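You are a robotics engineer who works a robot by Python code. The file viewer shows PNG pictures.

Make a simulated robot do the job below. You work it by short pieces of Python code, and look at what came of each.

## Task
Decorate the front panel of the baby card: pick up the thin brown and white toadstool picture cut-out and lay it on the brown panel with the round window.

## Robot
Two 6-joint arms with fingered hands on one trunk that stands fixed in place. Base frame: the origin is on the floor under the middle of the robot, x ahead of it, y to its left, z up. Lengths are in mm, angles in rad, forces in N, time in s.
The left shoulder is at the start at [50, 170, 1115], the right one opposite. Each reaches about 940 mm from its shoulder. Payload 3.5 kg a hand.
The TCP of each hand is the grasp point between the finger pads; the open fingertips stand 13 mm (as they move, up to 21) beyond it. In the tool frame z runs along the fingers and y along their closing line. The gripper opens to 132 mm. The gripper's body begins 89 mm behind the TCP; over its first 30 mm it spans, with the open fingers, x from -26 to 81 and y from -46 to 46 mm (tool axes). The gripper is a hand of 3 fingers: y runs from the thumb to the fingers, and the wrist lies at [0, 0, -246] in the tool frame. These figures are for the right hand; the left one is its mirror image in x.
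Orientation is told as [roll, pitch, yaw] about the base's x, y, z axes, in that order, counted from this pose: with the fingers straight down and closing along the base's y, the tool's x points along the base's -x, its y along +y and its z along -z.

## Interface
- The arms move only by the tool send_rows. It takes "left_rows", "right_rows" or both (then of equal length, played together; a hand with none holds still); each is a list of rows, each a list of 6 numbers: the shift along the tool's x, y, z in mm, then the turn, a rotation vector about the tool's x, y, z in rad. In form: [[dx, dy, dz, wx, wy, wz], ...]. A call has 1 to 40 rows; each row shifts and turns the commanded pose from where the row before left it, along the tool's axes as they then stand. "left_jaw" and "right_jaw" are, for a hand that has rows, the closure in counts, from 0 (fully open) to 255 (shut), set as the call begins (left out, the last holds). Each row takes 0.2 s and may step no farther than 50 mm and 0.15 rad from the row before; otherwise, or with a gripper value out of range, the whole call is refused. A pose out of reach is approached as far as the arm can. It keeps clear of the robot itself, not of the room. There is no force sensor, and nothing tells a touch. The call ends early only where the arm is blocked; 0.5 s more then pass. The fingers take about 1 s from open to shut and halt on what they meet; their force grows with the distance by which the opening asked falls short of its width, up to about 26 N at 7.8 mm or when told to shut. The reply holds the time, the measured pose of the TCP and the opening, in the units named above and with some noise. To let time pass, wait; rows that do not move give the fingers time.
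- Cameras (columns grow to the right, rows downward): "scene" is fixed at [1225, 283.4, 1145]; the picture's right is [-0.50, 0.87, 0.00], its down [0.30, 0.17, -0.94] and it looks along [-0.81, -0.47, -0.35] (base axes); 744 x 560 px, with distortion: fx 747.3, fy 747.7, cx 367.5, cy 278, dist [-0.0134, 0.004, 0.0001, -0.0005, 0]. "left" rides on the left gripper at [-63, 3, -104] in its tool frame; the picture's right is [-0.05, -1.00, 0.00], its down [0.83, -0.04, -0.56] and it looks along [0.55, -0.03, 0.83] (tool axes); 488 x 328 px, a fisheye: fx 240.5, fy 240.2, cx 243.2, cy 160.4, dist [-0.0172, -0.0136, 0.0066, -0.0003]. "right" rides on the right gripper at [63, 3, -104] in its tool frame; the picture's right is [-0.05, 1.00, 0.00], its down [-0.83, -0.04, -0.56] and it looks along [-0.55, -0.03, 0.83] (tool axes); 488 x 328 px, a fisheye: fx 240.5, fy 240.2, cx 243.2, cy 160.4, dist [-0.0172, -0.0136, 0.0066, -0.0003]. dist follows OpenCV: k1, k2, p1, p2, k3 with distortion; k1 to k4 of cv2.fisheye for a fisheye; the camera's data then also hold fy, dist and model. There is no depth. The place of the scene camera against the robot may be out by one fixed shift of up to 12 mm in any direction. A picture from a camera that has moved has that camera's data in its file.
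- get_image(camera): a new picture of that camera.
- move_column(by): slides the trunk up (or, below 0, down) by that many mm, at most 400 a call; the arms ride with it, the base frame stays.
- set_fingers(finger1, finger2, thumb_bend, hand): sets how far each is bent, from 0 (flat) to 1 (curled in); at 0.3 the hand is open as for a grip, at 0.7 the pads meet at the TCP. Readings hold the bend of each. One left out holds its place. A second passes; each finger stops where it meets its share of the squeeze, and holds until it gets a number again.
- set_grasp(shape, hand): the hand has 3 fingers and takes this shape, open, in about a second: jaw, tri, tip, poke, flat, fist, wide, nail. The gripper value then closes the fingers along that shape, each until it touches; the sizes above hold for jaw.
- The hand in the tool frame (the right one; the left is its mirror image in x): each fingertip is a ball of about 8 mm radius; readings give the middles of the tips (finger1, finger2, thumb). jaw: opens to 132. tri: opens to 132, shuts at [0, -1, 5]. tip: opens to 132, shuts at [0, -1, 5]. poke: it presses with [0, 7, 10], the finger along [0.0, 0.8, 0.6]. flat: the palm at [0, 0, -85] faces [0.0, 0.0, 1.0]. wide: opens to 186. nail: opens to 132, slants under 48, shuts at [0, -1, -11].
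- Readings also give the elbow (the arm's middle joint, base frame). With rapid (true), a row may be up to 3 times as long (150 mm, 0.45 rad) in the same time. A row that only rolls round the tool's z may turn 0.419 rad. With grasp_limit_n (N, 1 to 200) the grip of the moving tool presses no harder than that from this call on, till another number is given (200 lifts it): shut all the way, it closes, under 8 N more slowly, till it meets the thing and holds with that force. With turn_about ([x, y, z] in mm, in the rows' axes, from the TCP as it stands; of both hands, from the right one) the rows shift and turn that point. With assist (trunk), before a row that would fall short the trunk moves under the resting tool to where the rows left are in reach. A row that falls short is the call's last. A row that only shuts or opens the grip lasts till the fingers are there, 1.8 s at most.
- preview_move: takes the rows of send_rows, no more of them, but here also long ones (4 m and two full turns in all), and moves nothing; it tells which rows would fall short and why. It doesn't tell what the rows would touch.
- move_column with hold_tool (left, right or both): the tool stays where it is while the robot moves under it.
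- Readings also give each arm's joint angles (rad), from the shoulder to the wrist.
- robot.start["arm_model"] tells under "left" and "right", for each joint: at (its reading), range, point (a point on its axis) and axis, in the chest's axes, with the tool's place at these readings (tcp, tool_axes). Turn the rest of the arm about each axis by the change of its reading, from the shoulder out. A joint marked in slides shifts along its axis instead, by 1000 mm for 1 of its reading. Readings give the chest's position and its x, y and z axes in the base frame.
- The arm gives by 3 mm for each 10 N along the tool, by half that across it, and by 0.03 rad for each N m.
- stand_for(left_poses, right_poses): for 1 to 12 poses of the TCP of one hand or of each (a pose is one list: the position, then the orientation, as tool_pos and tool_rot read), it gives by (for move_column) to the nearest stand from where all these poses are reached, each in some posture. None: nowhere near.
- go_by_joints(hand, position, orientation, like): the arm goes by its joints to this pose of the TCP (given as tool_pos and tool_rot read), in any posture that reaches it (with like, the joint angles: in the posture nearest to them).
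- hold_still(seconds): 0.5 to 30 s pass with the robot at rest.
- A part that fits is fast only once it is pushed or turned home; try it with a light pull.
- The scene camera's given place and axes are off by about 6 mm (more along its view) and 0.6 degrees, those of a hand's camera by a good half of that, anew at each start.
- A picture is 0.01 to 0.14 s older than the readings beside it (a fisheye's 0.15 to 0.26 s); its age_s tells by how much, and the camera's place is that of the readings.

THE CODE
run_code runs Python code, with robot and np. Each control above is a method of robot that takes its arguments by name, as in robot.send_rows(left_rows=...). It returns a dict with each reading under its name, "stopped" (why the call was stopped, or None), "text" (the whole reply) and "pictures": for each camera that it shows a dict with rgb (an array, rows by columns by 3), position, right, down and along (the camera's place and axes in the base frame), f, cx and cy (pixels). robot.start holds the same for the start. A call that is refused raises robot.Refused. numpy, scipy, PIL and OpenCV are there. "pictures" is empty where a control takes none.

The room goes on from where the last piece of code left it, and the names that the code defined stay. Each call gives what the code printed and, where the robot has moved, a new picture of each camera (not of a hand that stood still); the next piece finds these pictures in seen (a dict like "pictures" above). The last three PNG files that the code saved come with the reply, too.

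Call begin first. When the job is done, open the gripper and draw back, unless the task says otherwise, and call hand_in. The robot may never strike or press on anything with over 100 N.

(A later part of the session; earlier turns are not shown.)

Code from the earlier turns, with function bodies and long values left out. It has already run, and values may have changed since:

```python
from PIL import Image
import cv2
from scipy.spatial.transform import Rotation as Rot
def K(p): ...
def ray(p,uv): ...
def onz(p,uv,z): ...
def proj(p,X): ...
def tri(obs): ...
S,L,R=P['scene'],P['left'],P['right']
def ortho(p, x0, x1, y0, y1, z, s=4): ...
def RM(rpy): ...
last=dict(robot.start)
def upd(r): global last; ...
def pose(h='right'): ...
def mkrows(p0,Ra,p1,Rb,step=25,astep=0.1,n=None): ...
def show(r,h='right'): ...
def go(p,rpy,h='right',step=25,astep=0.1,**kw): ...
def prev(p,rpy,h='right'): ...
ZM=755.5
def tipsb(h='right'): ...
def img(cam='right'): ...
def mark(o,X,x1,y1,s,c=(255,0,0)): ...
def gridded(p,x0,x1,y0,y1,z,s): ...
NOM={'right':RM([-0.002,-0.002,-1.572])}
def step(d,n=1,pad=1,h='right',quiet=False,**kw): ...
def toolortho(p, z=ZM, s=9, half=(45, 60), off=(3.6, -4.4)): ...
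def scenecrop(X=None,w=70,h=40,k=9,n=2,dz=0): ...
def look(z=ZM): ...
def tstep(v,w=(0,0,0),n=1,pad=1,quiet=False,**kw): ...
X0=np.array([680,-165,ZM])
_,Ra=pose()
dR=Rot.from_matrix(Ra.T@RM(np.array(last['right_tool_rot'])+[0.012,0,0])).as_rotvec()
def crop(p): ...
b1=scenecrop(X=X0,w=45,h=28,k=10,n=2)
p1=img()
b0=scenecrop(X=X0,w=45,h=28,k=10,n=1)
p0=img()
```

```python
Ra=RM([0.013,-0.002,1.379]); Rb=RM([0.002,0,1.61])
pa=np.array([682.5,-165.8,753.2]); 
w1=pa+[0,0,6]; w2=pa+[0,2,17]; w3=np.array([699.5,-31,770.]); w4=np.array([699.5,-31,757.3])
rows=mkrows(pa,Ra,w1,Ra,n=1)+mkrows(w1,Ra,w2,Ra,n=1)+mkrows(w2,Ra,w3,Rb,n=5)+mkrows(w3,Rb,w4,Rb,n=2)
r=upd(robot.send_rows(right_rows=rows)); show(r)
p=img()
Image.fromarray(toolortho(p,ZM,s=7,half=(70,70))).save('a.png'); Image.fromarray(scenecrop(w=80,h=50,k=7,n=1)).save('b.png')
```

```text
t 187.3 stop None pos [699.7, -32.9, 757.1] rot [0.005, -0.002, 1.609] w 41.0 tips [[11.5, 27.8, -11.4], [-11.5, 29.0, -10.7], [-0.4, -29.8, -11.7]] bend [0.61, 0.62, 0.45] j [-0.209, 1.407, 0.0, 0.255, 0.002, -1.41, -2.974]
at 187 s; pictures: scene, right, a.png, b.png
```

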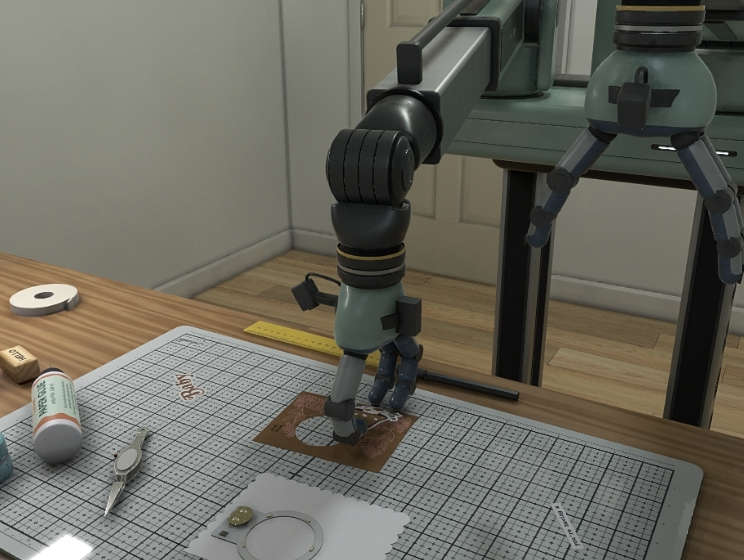

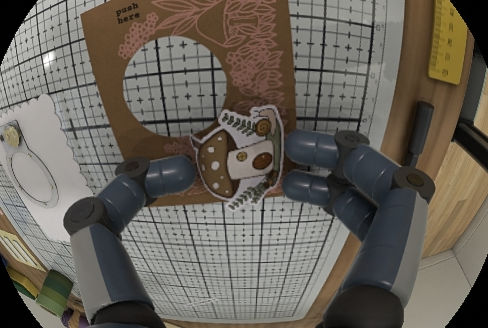

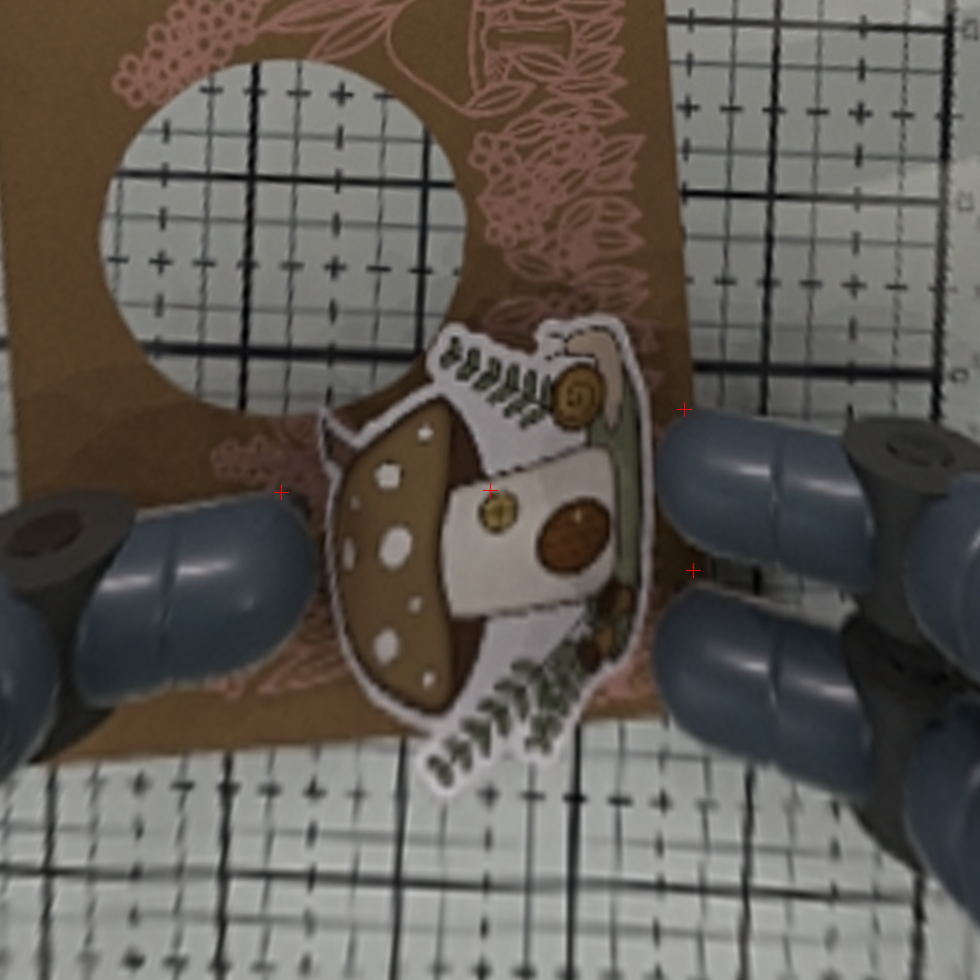

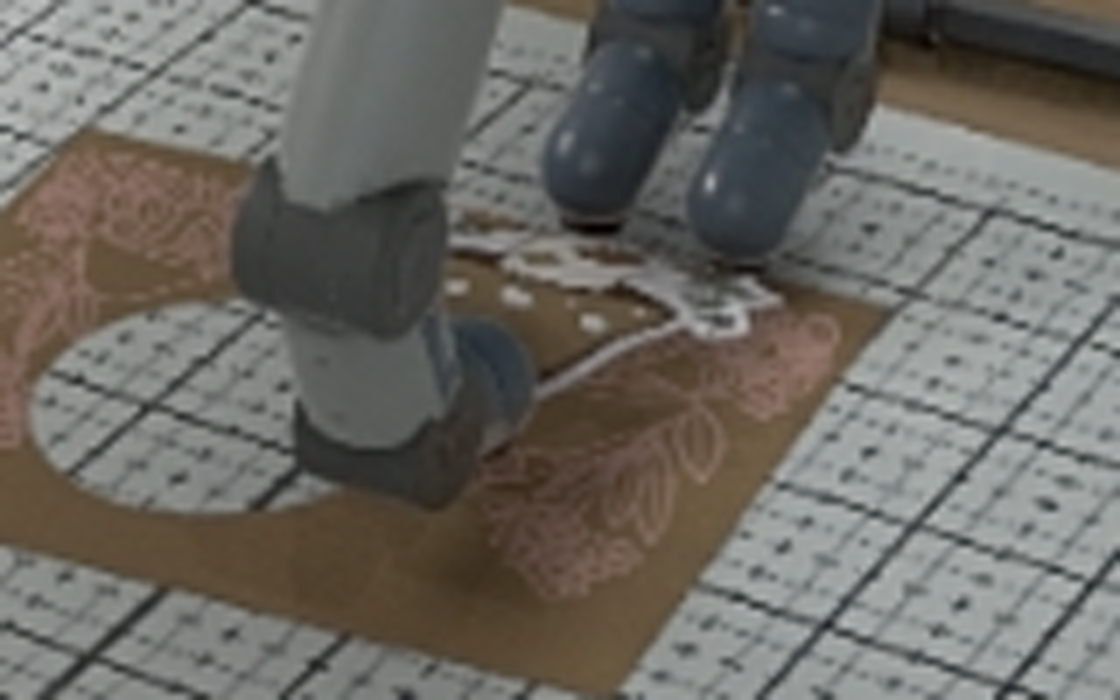

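```python
r=tstep([0,-1.5,0],pad=0)
r=tstep([0,0,-0.3],pad=1,right_jaw=164)
r=tstep([0,0,-1.2],pad=1,right_jaw=157)
a0=toolortho(img(),ZM,s=6,half=(60,60))
r=tstep([0,0,-2.0],pad=0)
r=tstep([0,0,0],pad=3,right_jaw=149)
a1=toolortho(img(),ZM,s=6,half=(60,60))
Image.fromarray(np.hstack([a0,a1])).save('a.png'); Image.fromarray(scenecrop(w=80,h=50,k=7,n=1)).save('b.png')
```

```text
t 187.9 stop None pos [700.6, -30.2, 756.4] rot [0.003, -0.002, 1.609] w 41.0 tips [[11.5, 27.8, -11.4], [-11.5, 29.0, -10.7], [-0.4, -29.8, -11.7]] bend [0.61, 0.62, 0.45] j [-0.209, 1.405, 0.0, 0.255, 0.003, -1.408, -2.972]
t 188.8 stop None pos [700.6, -30.2, 756.5] rot [0.003, -0.002, 1.609] w 48.3 tips [[11.5, 31.6, -10.7], [-12.1, 31.9, -10.8], [0.4, -32.1, -12.2]] bend [0.59, 0.59, 0.42] j [-0.209, 1.405, 0.0, 0.255, 0.003, -1.408, -2.972]
t 189.5 stop None pos [699.7, -31.4, 758.4] rot [0.003, -0.002, 1.609] w 50.3 tips [[12.4, 33.9, -8.7], [-12.3, 33.6, -9.3], [-0.4, -34.3, -9.8]] bend [0.57, 0.57, 0.42] j [-0.209, 1.408, 0.0, 0.255, 0.003, -1.412, -2.972]
t 190.1 stop None pos [701.6, -30.8, 760.3] rot [0.003, -0.002, 1.609] w 50.3 tips [[12.4, 33.9, -8.7], [-12.3, 33.6, -9.3], [-0.4, -34.3, -9.8]] bend [0.57, 0.57, 0.42] j [-0.209, 1.41, 0.0, 0.255, 0.003, -1.414, -2.972]
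t 191.3 stop None pos [701.6, -30.8, 760.3] rot [0.003, -0.002, 1.609] w 54.6 tips [[12.0, 35.9, -6.1], [-12.2, 36.3, -5.9], [0.0, -37.1, -7.2]] bend [0.55, 0.55, 0.42] j [-0.209, 1.41, 0.0, 0.255, 0.003, -1.414, -2.972]
at 191 s; pictures: scene, right, a.png, b.png
```

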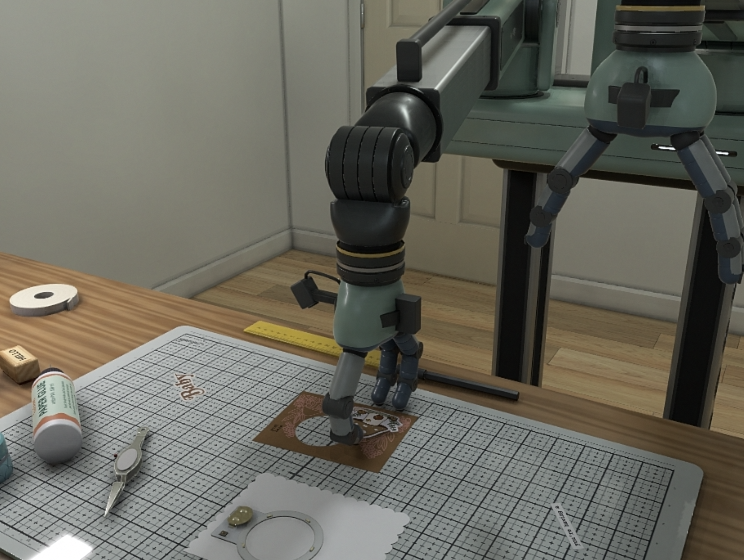

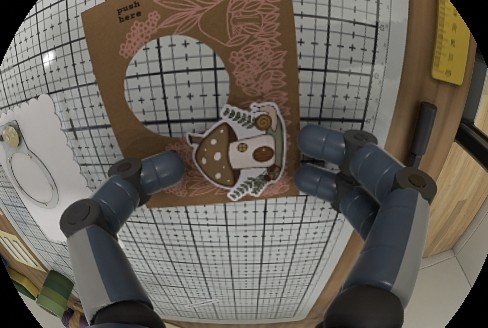

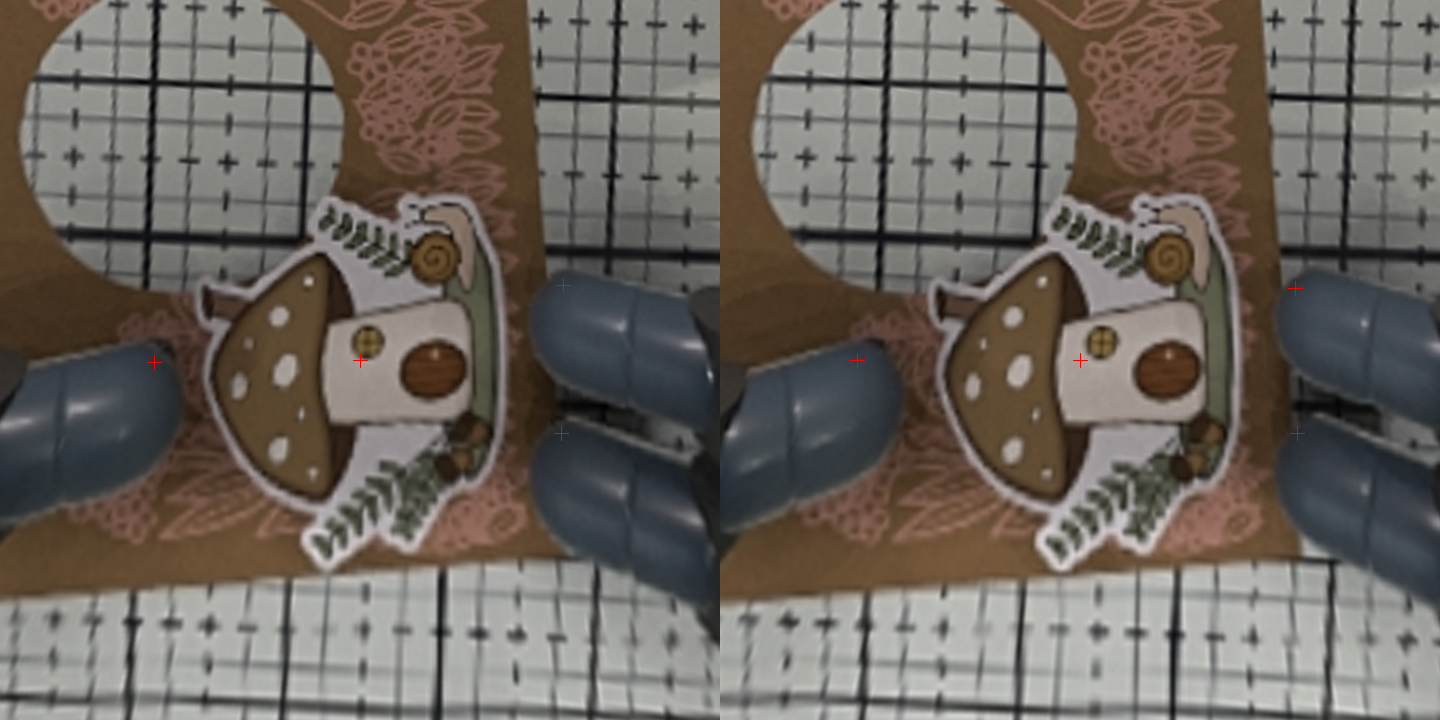

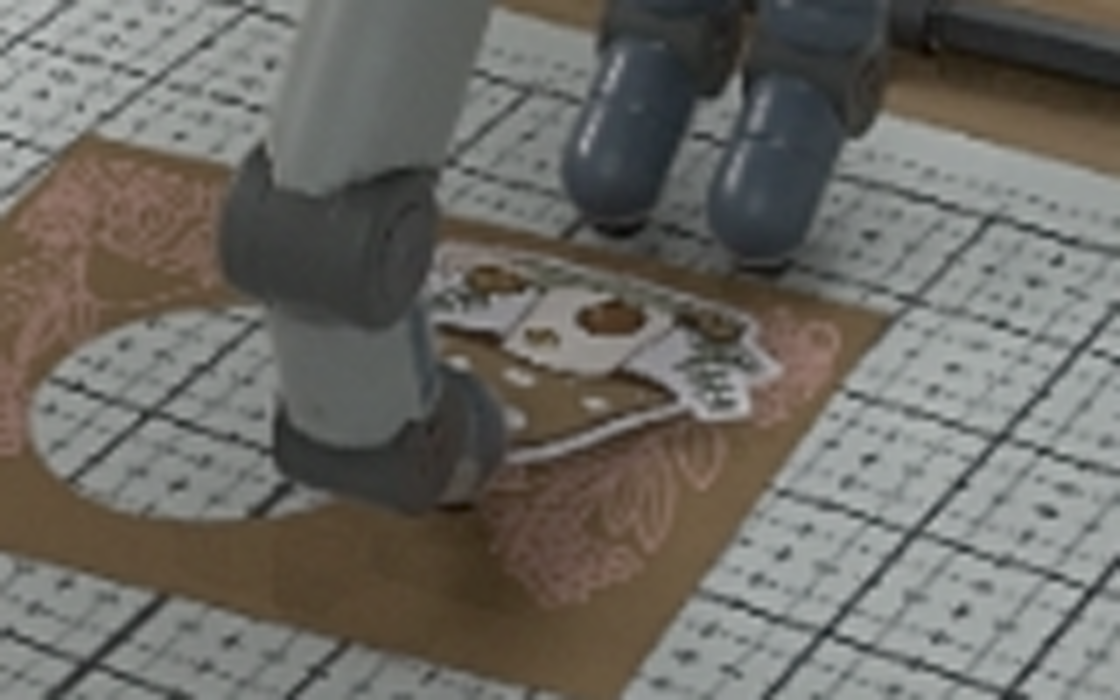

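```python
r=tstep([0,0,-10],n=3,pad=0)
r=tstep([0,0,-35],n=2,pad=0)
r=go([690,-60,815],[0,0,1.3],step=15,right_jaw=0,grasp_limit_n=200)
r=upd(robot.hold_still(seconds=2)); show(r)
p=img(); X1=np.array([702,-31,ZM])
Image.fromarray(gridded(p,650,790,-135,25,ZM,7)).save('a.png'); Image.fromarray(scenecrop(X=X1,w=50,h=30,k=12,n=4)).save('b.png')
```

```text
t 192.3 stop None pos [701.2, -31.4, 771.0] rot [0.003, -0.002, 1.609] w 55.0 tips [[12.0, 35.9, -6.1], [-12.2, 36.3, -5.9], [0.0, -37.1, -7.2]] bend [0.55, 0.55, 0.42] j [-0.209, 1.426, 0.0, 0.253, 0.003, -1.429, -2.972]
t 193.3 stop None pos [702.6, -32.8, 804.0] rot [0.003, -0.002, 1.609] w 55.0 tips [[12.0, 35.9, -6.1], [-12.2, 36.3, -5.9], [0.0, -37.1, -7.2]] bend [0.55, 0.55, 0.42] j [-0.208, 1.477, 0.0, 0.25, 0.003, -1.478, -2.974]
t 194.9 stop None pos [688.7, -58.4, 815.5] rot [0.001, 0.001, 1.3] w 131.4 tips [[12.3, 74.3, 5.0], [-12.5, 73.2, 5.5], [-0.8, -75.1, 3.7]] bend [0.3, 0.3, 0.3] j [-0.173, 1.491, 0.0, 0.23, -0.002, -1.492, -2.697]
t 196.9 stop None pos [688.6, -58.4, 815.4] rot [0.001, 0.001, 1.3] w 131.4 tips [[12.3, 74.3, 5.0], [-12.5, 73.2, 5.5], [-0.8, -75.1, 3.7]] bend [0.3, 0.3, 0.3] j [-0.173, 1.491, 0.0, 0.23, -0.002, -1.492, -2.698]
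at 197 s; pictures: scene, right, a.png, b.png
```

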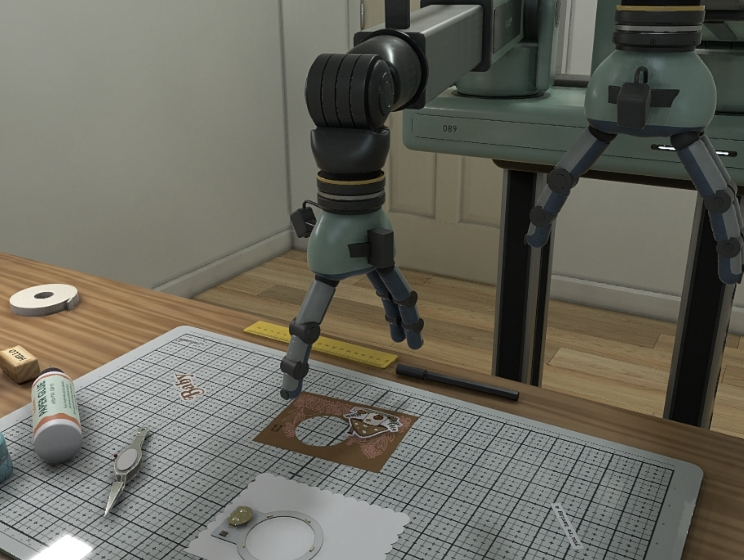

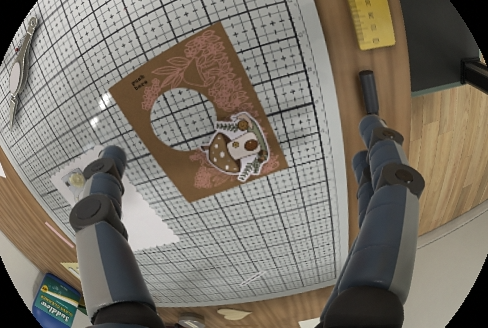

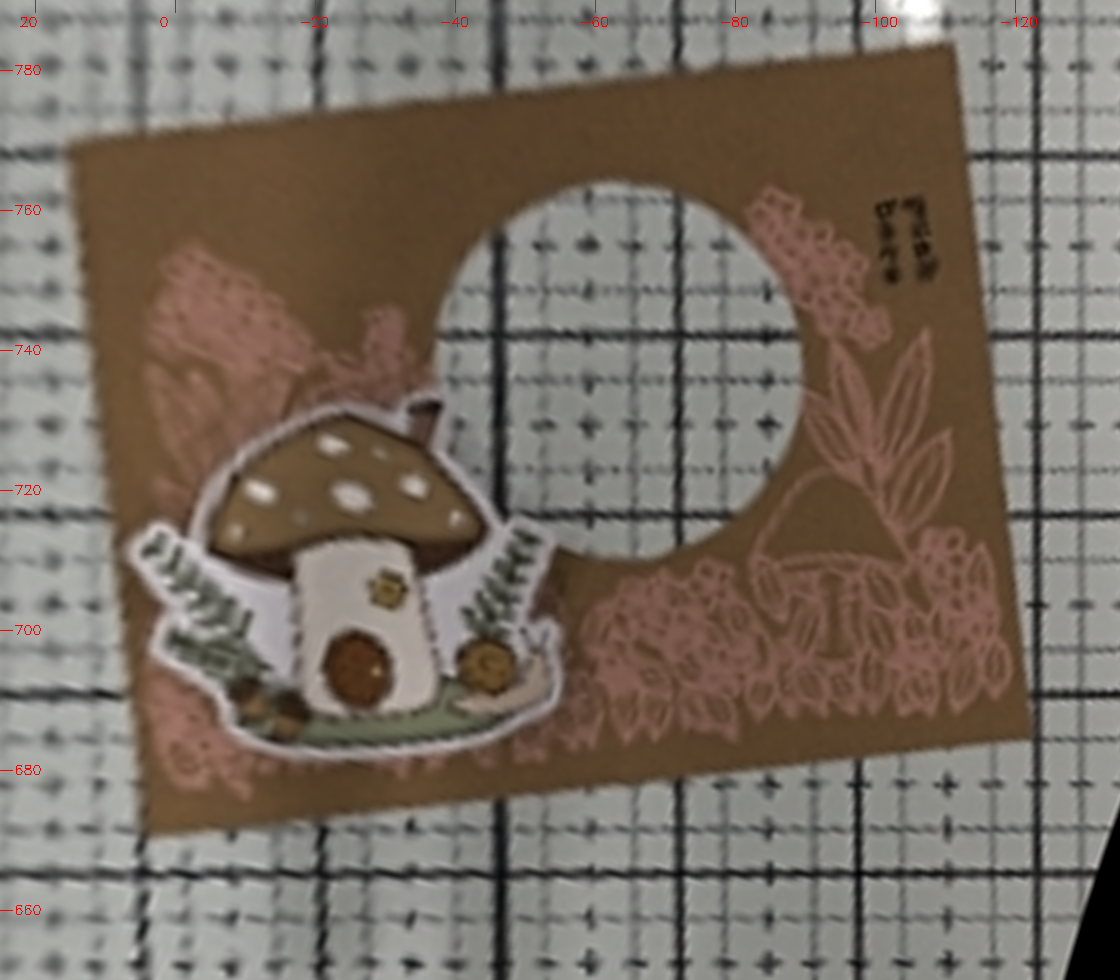

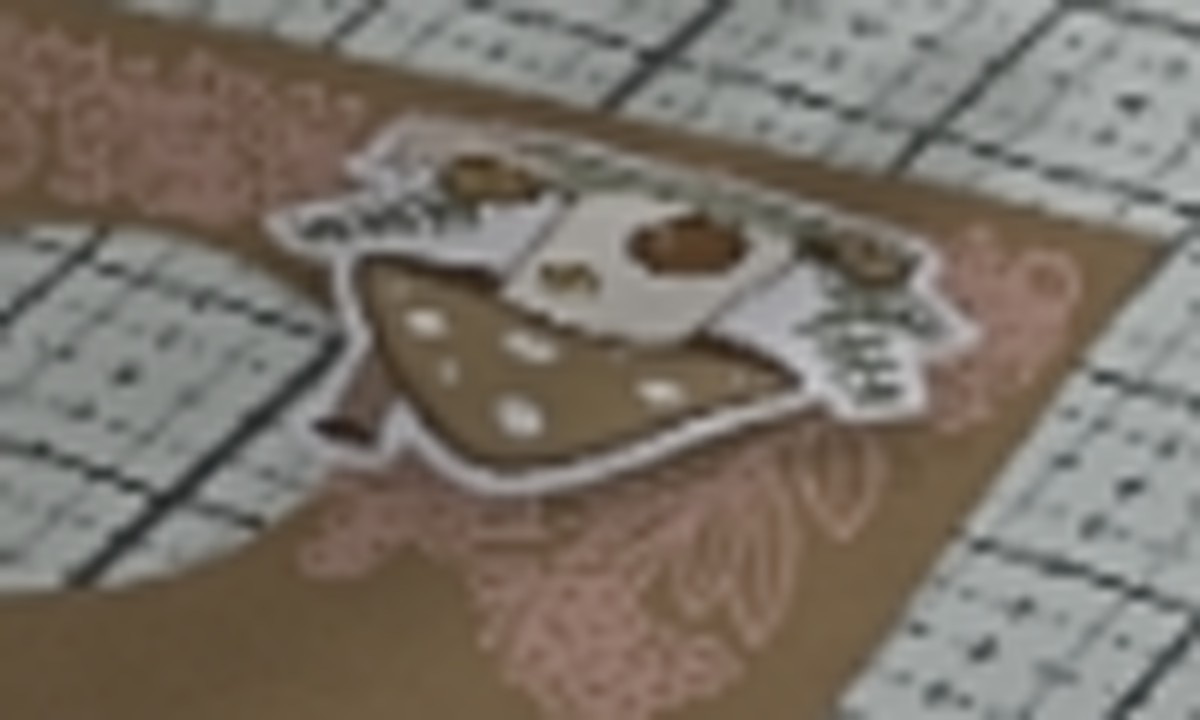

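```python
sb0=scenecrop(X=X1,w=50,h=30,k=9,n=4)
r=upd(robot.set_grasp(shape='jaw',hand='right'))
r=upd(robot.set_fingers(finger1=0.25,finger2=0.25,thumb_bend=0.0,hand='right'))
yaw=np.radians(-83); C=np.array([712.,-30,0])
t=C-RM([0,0,yaw])@np.array([0,79,0]); 
r=go([660,-55,825],[0,0,0],astep=0.14)
r=go([t[0],t[1],815],[0,0,yaw],astep=0.14)
r=go([t[0],t[1],780],[0,0,yaw],step=10)
NOM['right']=RM([0,0,yaw]); print(tipsb())
p=img()
Image.fromarray(mark(gridded(p,650,790,-110,25,ZM,7),tipsb()+[-4,-3,0],790,25,7)).save('a.png')
```

```text
t 201.1 stop None pos [658.4, -54.0, 827.4] rot [-0.001, 0.001, 0.002] w 160.5 tips [[12.5, 79.0, 2.8], [-12.4, 79.2, 2.4], [0.4, -95.8, -8.6]] bend [0.25, 0.25, 0.0] j [-0.188, 1.506, 0.0, 0.201, -0.002, -1.506, -1.384]
t 203.8 stop None pos [633.9, -40.3, 815.1] rot [0.004, -0.003, -1.45] w 160.5 tips [[12.5, 79.0, 2.8], [-12.4, 79.2, 2.4], [0.4, -95.8, -8.6]] bend [0.25, 0.25, 0.0] j [-0.22, 1.482, 0.0, 0.18, -0.003, -1.477, 0.099]
t 205.1 stop None pos [635.0, -39.7, 779.3] rot [0.003, 0.004, -1.451] w 160.5 tips [[12.5, 79.0, 2.8], [-12.4, 79.2, 2.4], [0.4, -95.8, -8.6]] bend [0.25, 0.25, 0.0] j [-0.216, 1.424, 0.0, 0.185, 0.003, -1.422, 0.093]
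[[711.9 -17.8 776.8]
 [715.1 -42.5 777.1]
 [539.8 -50.8 787.6]]
at 205 s; pictures: scene, right, a.png
```

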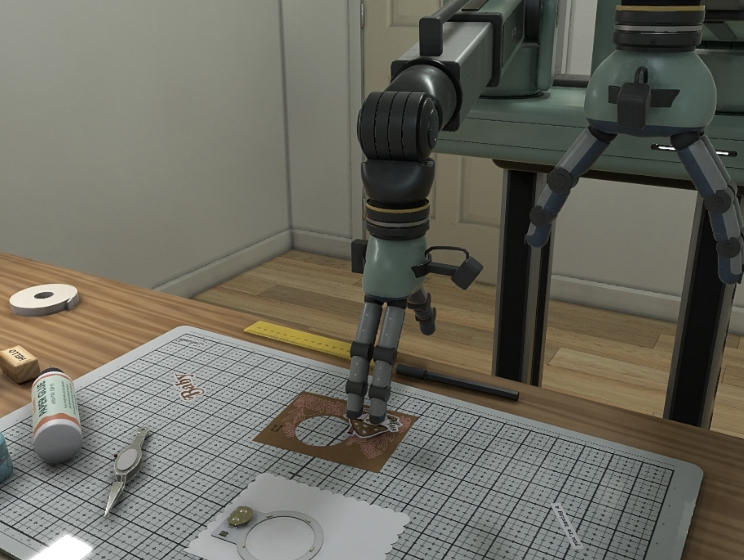

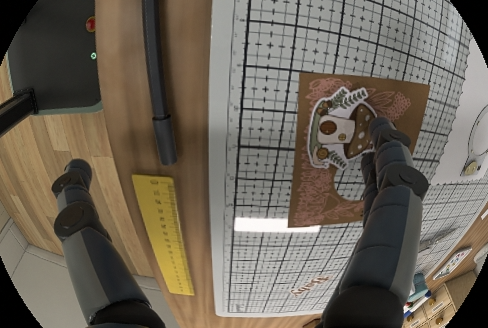

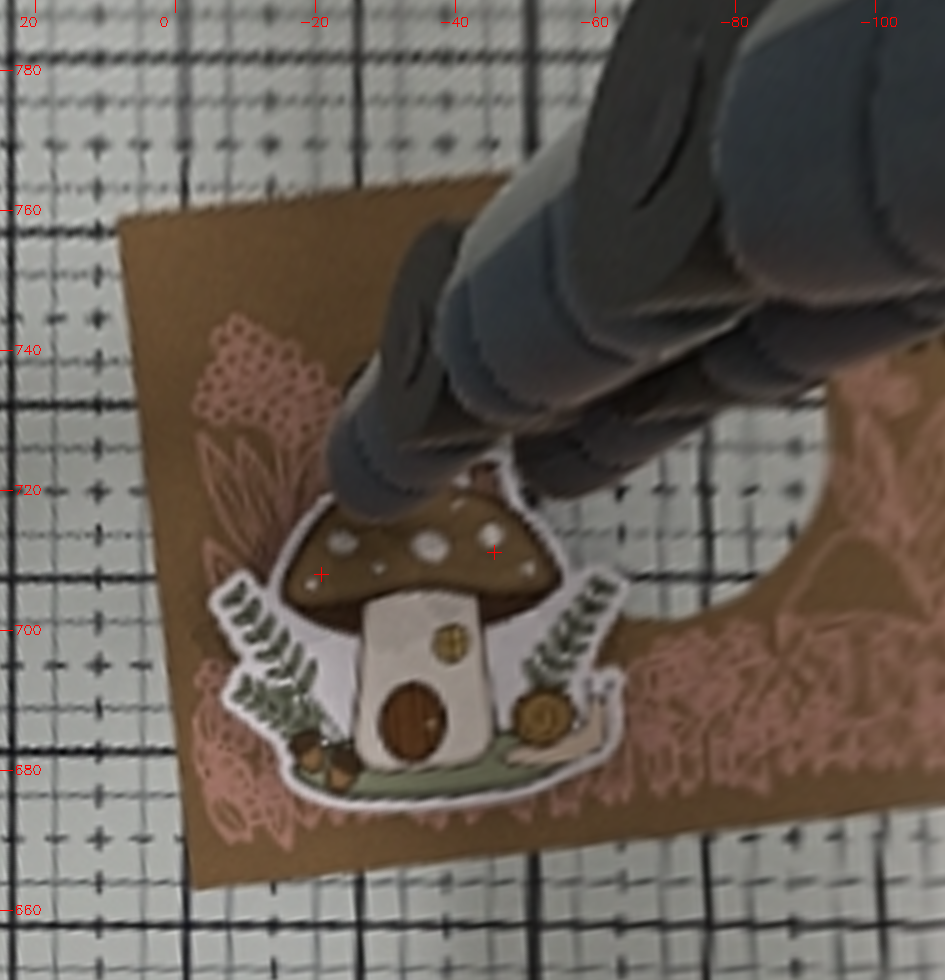

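```python
r=step([-2,0,771.5-r['right_tool_pos'][2]],3,pad=2)
r0=r['right_tool_rot'][0]
for i in range(9):
    r=step([0,0,-1.1],pad=2)
    if r['right_tool_rot'][0]>r0+0.0075: break
r=upd(robot.hold_still(seconds=12)); show(r)
sb1=scenecrop(X=X1,w=50,h=30,k=9,n=2)
r=step([0,0,10],5)
r=step([0,0,40],2)
r=upd(robot.hold_still(seconds=1))
sb2=scenecrop(X=X1,w=50,h=30,k=9,n=4)
Image.fromarray(np.vstack([sb0,sb1,sb2])).save('b.png')
```

```text
t 206.3 stop None pos [633.2, -40.4, 772.0] rot [0.004, 0.004, -1.451] w 160.5 tips [[12.5, 79.0, 2.8], [-12.4, 79.2, 2.4], [0.4, -95.8, -8.6]] bend [0.25, 0.25, 0.0] j [-0.218, 1.41, 0.0, 0.183, 0.003, -1.407, 0.096]
t 206.9 stop None pos [633.0, -39.5, 770.3] rot [0.004, 0.004, -1.451] w 160.5 tips [[12.5, 79.0, 2.8], [-12.4, 79.2, 2.4], [0.4, -95.8, -8.6]] bend [0.25, 0.25, 0.0] j [-0.218, 1.408, 0.0, 0.185, 0.003, -1.405, 0.094]
t 207.7 stop None pos [633.6, -38.9, 768.5] rot [0.004, 0.004, -1.451] w 160.6 tips [[12.5, 79.0, 2.8], [-12.4, 79.2, 2.4], [0.4, -95.8, -8.6]] bend [0.25, 0.25, 0.0] j [-0.218, 1.407, 0.0, 0.183, 0.003, -1.403, 0.094]
t 208.3 stop None pos [633.6, -38.8, 768.5] rot [0.004, 0.004, -1.451] w 160.6 tips [[12.5, 79.0, 2.8], [-12.4, 79.2, 2.4], [0.4, -95.8, -8.6]] bend [0.25, 0.25, 0.0] j [-0.218, 1.407, 0.0, 0.183, 0.003, -1.401, 0.096]
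t 209.0 stop None pos [633.0, -39.9, 767.9] rot [0.004, 0.002, -1.45] w 160.6 tips [[12.5, 79.0, 2.8], [-12.4, 79.2, 2.4], [0.4, -95.8, -8.6]] bend [0.25, 0.25, 0.0] j [-0.218, 1.403, 0.0, 0.185, 0.003, -1.398, 0.096]
t 209.7 stop None pos [633.1, -39.9, 767.5] rot [0.004, 0.002, -1.45] w 160.6 tips [[12.5, 79.0, 2.8], [-12.4, 79.2, 2.4], [0.4, -95.8, -8.6]] bend [0.25, 0.25, 0.0] j [-0.218, 1.403, 0.0, 0.185, 0.003, -1.396, 0.096]
t 210.4 stop None pos [632.3, -39.3, 766.8] rot [0.009, 0.004, -1.447] w 160.8 tips [[12.5, 79.0, 2.8], [-11.3, 80.3, 2.7], [0.4, -95.8, -8.6]] bend [0.25, 0.25, 0.0] j [-0.218, 1.401, 0.0, 0.183, 0.003, -1.393, 0.096]
t 211.1 stop None pos [632.0, -40.3, 766.5] rot [0.011, 0.006, -1.447] w 161.3 tips [[12.3, 80.5, 3.4], [-11.3, 80.3, 2.7], [0.4, -95.8, -8.6]] bend [0.24, 0.24, 0.0] j [-0.218, 1.4, 0.0, 0.183, 0.003, -1.389, 0.094]
t 211.8 stop None pos [632.2, -40.5, 766.0] rot [0.014, 0.007, -1.444] w 161.3 tips [[12.3, 80.5, 3.4], [-11.3, 80.3, 2.7], [0.4, -95.8, -8.6]] bend [0.24, 0.24, 0.0] j [-0.218, 1.4, 0.0, 0.182, 0.003, -1.384, 0.093]
t 223.8 stop None pos [633.0, -39.0, 765.5] rot [0.016, 0.007, -1.444] w 161.3 tips [[12.3, 80.5, 3.4], [-11.3, 80.3, 2.7], [0.4, -95.8, -8.6]] bend [0.24, 0.24, 0.0] j [-0.218, 1.398, 0.0, 0.182, 0.003, -1.382, 0.091]
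t 225.2 stop None pos [632.5, -39.9, 774.2] rot [0.002, 0.004, -1.45] w 161.2 tips [[12.3, 80.5, 3.4], [-11.3, 80.3, 2.7], [0.4, -95.8, -8.6]] bend [0.25, 0.25, 0.0] j [-0.218, 1.414, 0.0, 0.183, 0.003, -1.41, 0.096]
t 226.0 stop None pos [633.3, -40.8, 812.2] rot [0.004, 0.006, -1.45] w 161.2 tips [[12.3, 80.5, 3.4], [-11.3, 80.3, 2.7], [0.4, -95.8, -8.6]] bend [0.25, 0.25, 0.0] j [-0.218, 1.478, 0.0, 0.178, 0.003, -1.475, 0.096]
at 227 s; pictures: scene, right, b.png
```

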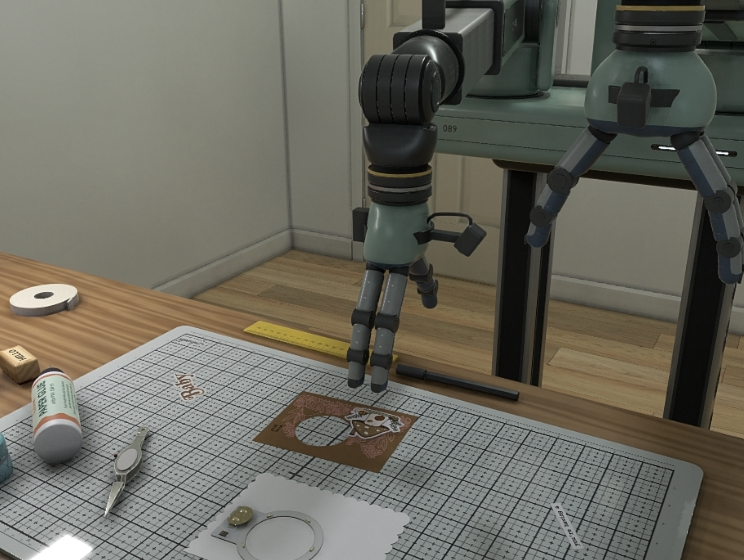

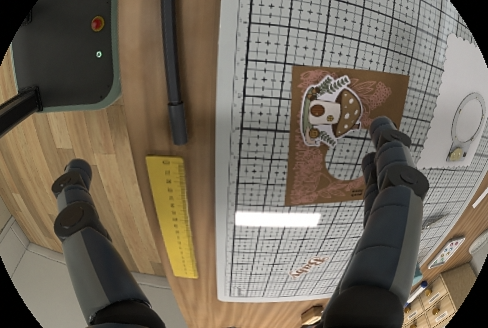

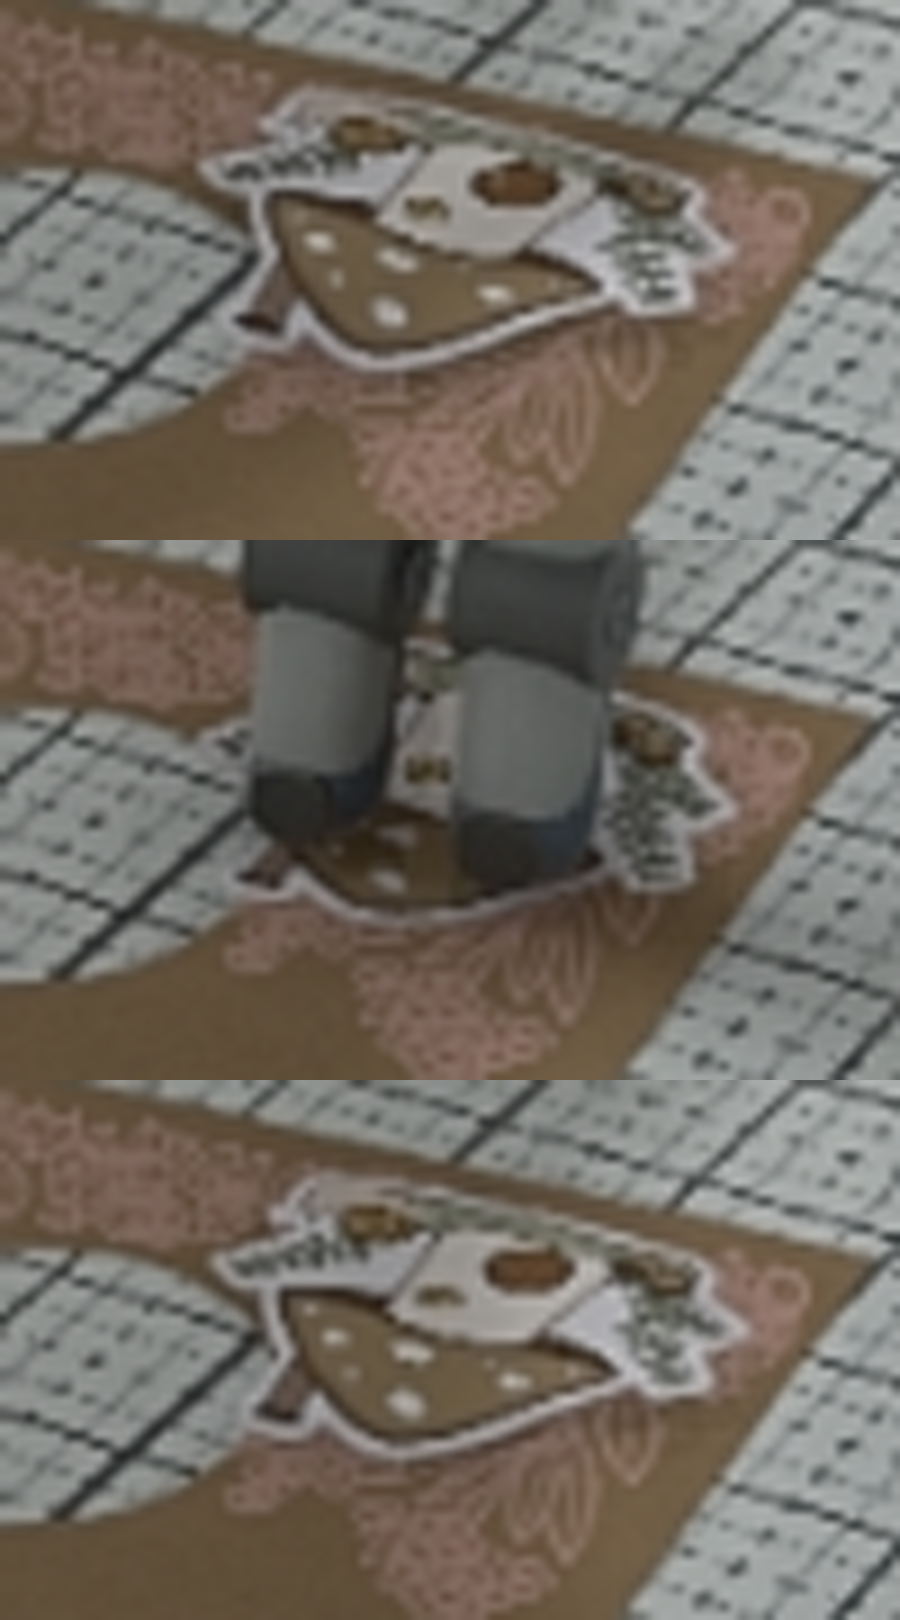

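```python
r=upd(robot.set_grasp(shape='jaw',hand='right'))
r=go([715,-55,825],[0,0,-0.3],astep=0.14)
r=go([735,-35,825],[0,0,0],astep=0.14)
r=upd(robot.hold_still(seconds=1))
p=img()
Image.fromarray(gridded(p,650,790,-135,25,ZM,7)).save('a.png')
```

```text
t 230.3 stop None pos [714.3, -53.3, 825.5] rot [-0.002, 0.004, -0.292] w 130.3 tips [[12.4, 74.3, 5.4], [-11.5, 74.2, 5.2], [-0.1, -75.1, 3.8]] bend [0.3, 0.3, 0.29] j [-0.173, 1.51, 0.0, 0.257, -0.002, -1.515, -1.103]
t 231.7 stop None pos [734.2, -36.7, 825.4] rot [-0.005, -0.007, -0.005] w 130.3 tips [[12.4, 74.3, 5.4], [-11.5, 74.2, 5.2], [-0.1, -75.1, 3.8]] bend [0.3, 0.3, 0.29] j [-0.194, 1.508, 0.0, 0.276, -0.003, -1.501, -1.37]
at 233 s; pictures: scene, right, a.png
```

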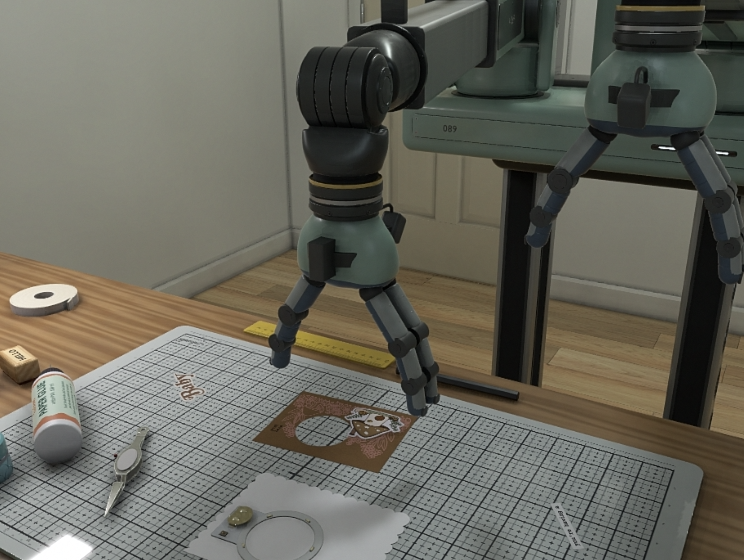

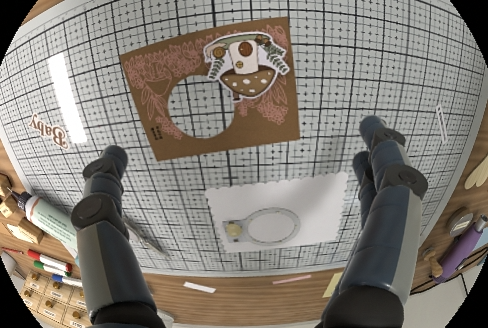

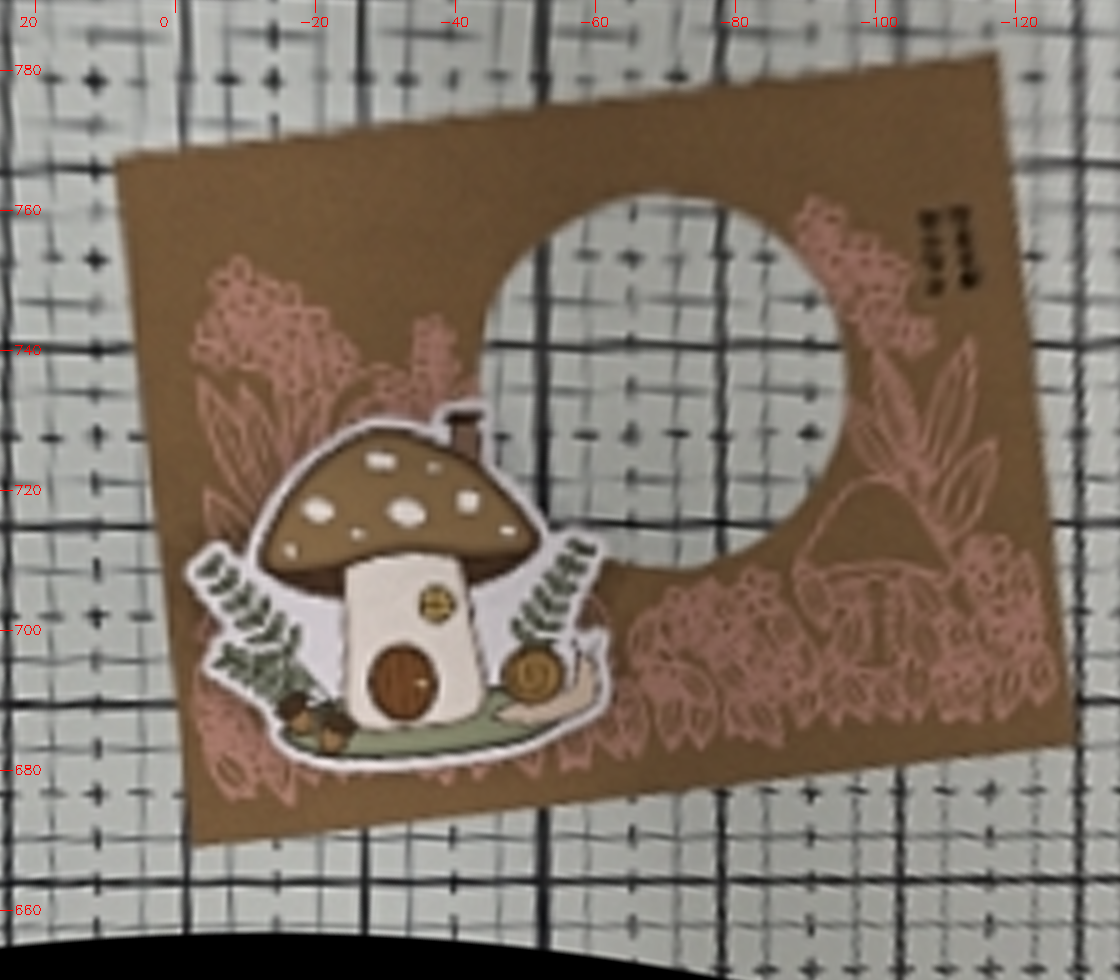

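```python
r=go([700,-90,900],[0,0,0],step=25)
r=go([480,-365,940],[0,0,0],step=35)
r=upd(robot.hold_still(seconds=3)); show(r)
s=img('scene')
Image.fromarray(np.vstack([S['rgb'][270:560],s['rgb'][270:560]])).resize((1488,1160),Image.BICUBIC).save('a.png')
```

```text
t 233.9 stop None pos [700.8, -87.0, 898.8] rot [0.002, 0.005, 0.002] w 130.3 tips [[12.4, 74.3, 5.4], [-11.5, 74.2, 5.2], [-0.1, -75.1, 3.8]] bend [0.3, 0.3, 0.29] j [-0.126, 1.618, 0.0, 0.237, 0.002, -1.621, -1.447]
t 236.7 stop None pos [480.1, -367.5, 943.3] rot [-0.001, -0.002, 0.001] w 130.3 tips [[12.4, 74.3, 5.4], [-11.5, 74.2, 5.2], [-0.1, -75.1, 3.8]] bend [0.3, 0.3, 0.29] j [0.429, 1.73, 0.0, 0.058, -0.002, -1.726, -2.002]
t 239.7 stop None pos [480.2, -367.7, 943.4] rot [-0.003, -0.001, 0.001] w 130.3 tips [[12.4, 74.3, 5.4], [-11.5, 74.2, 5.2], [-0.1, -75.1, 3.8]] bend [0.3, 0.3, 0.29] j [0.429, 1.73, 0.0, 0.058, -0.003, -1.726, -2.002]
at 240 s; pictures: scene, right, a.png
```

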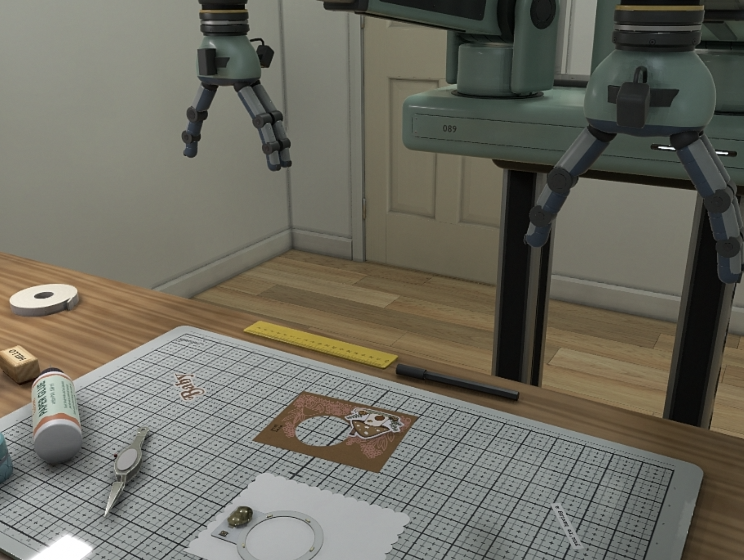

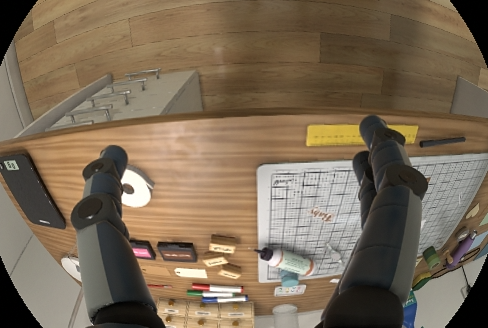

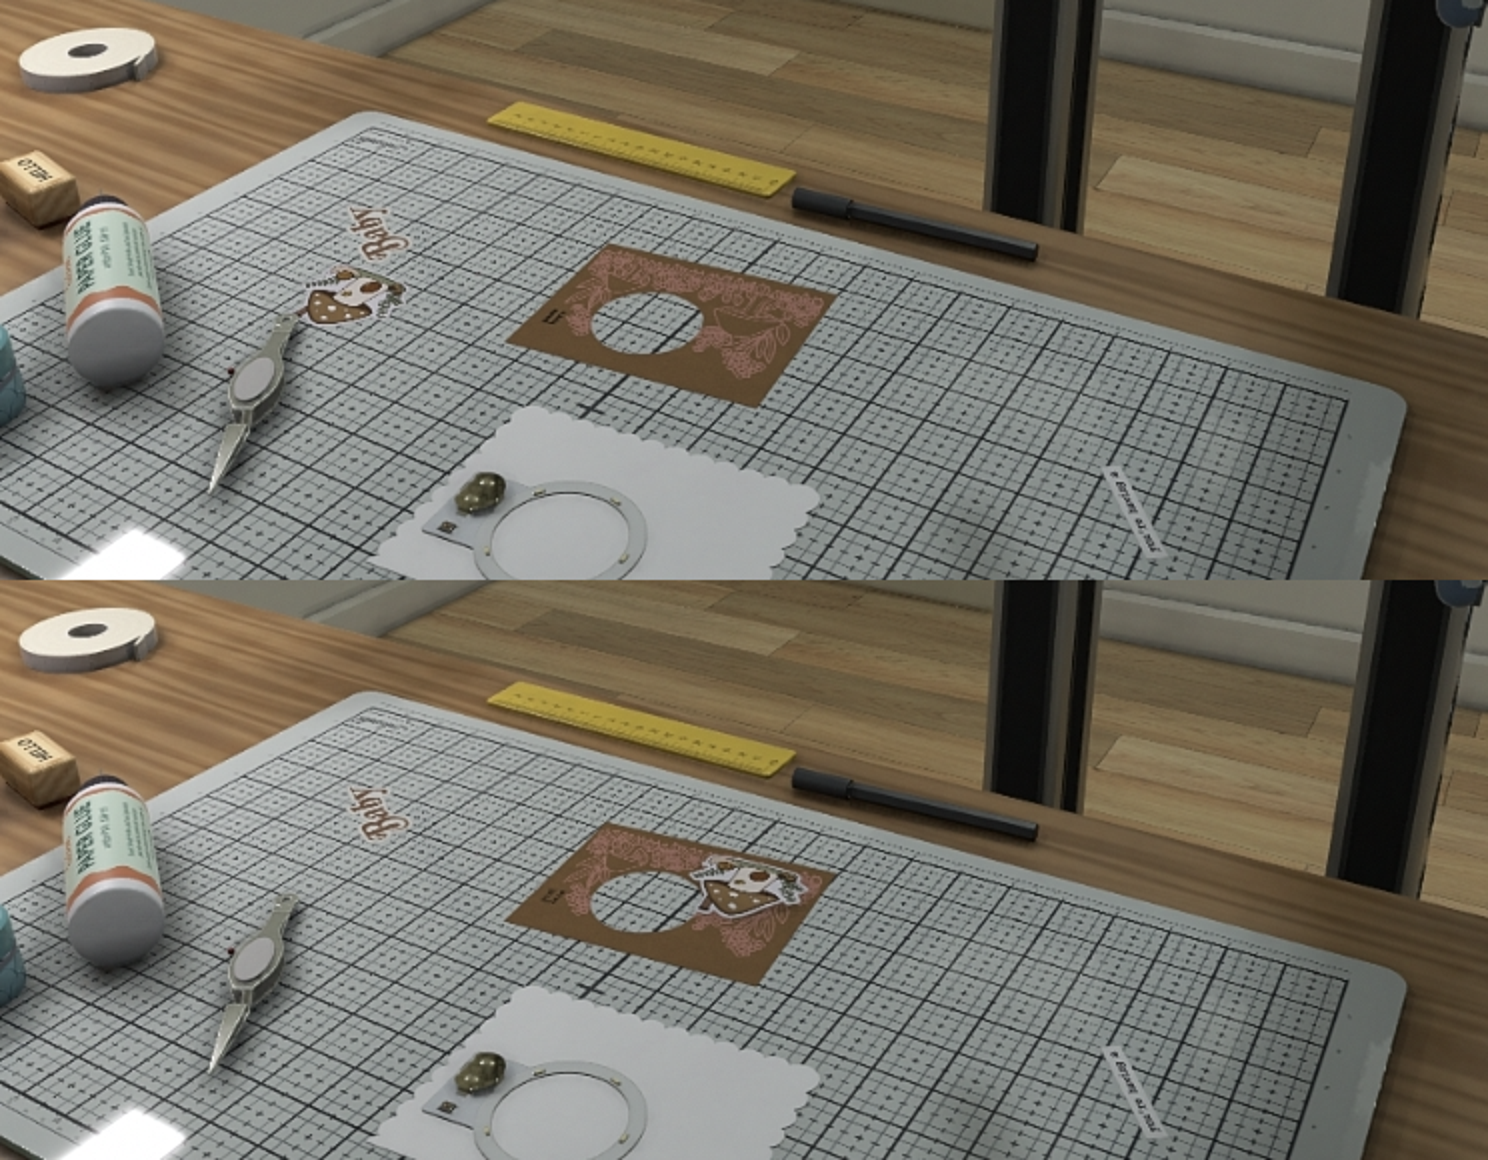

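Request:
hand_in()

```text
Handed in.
```

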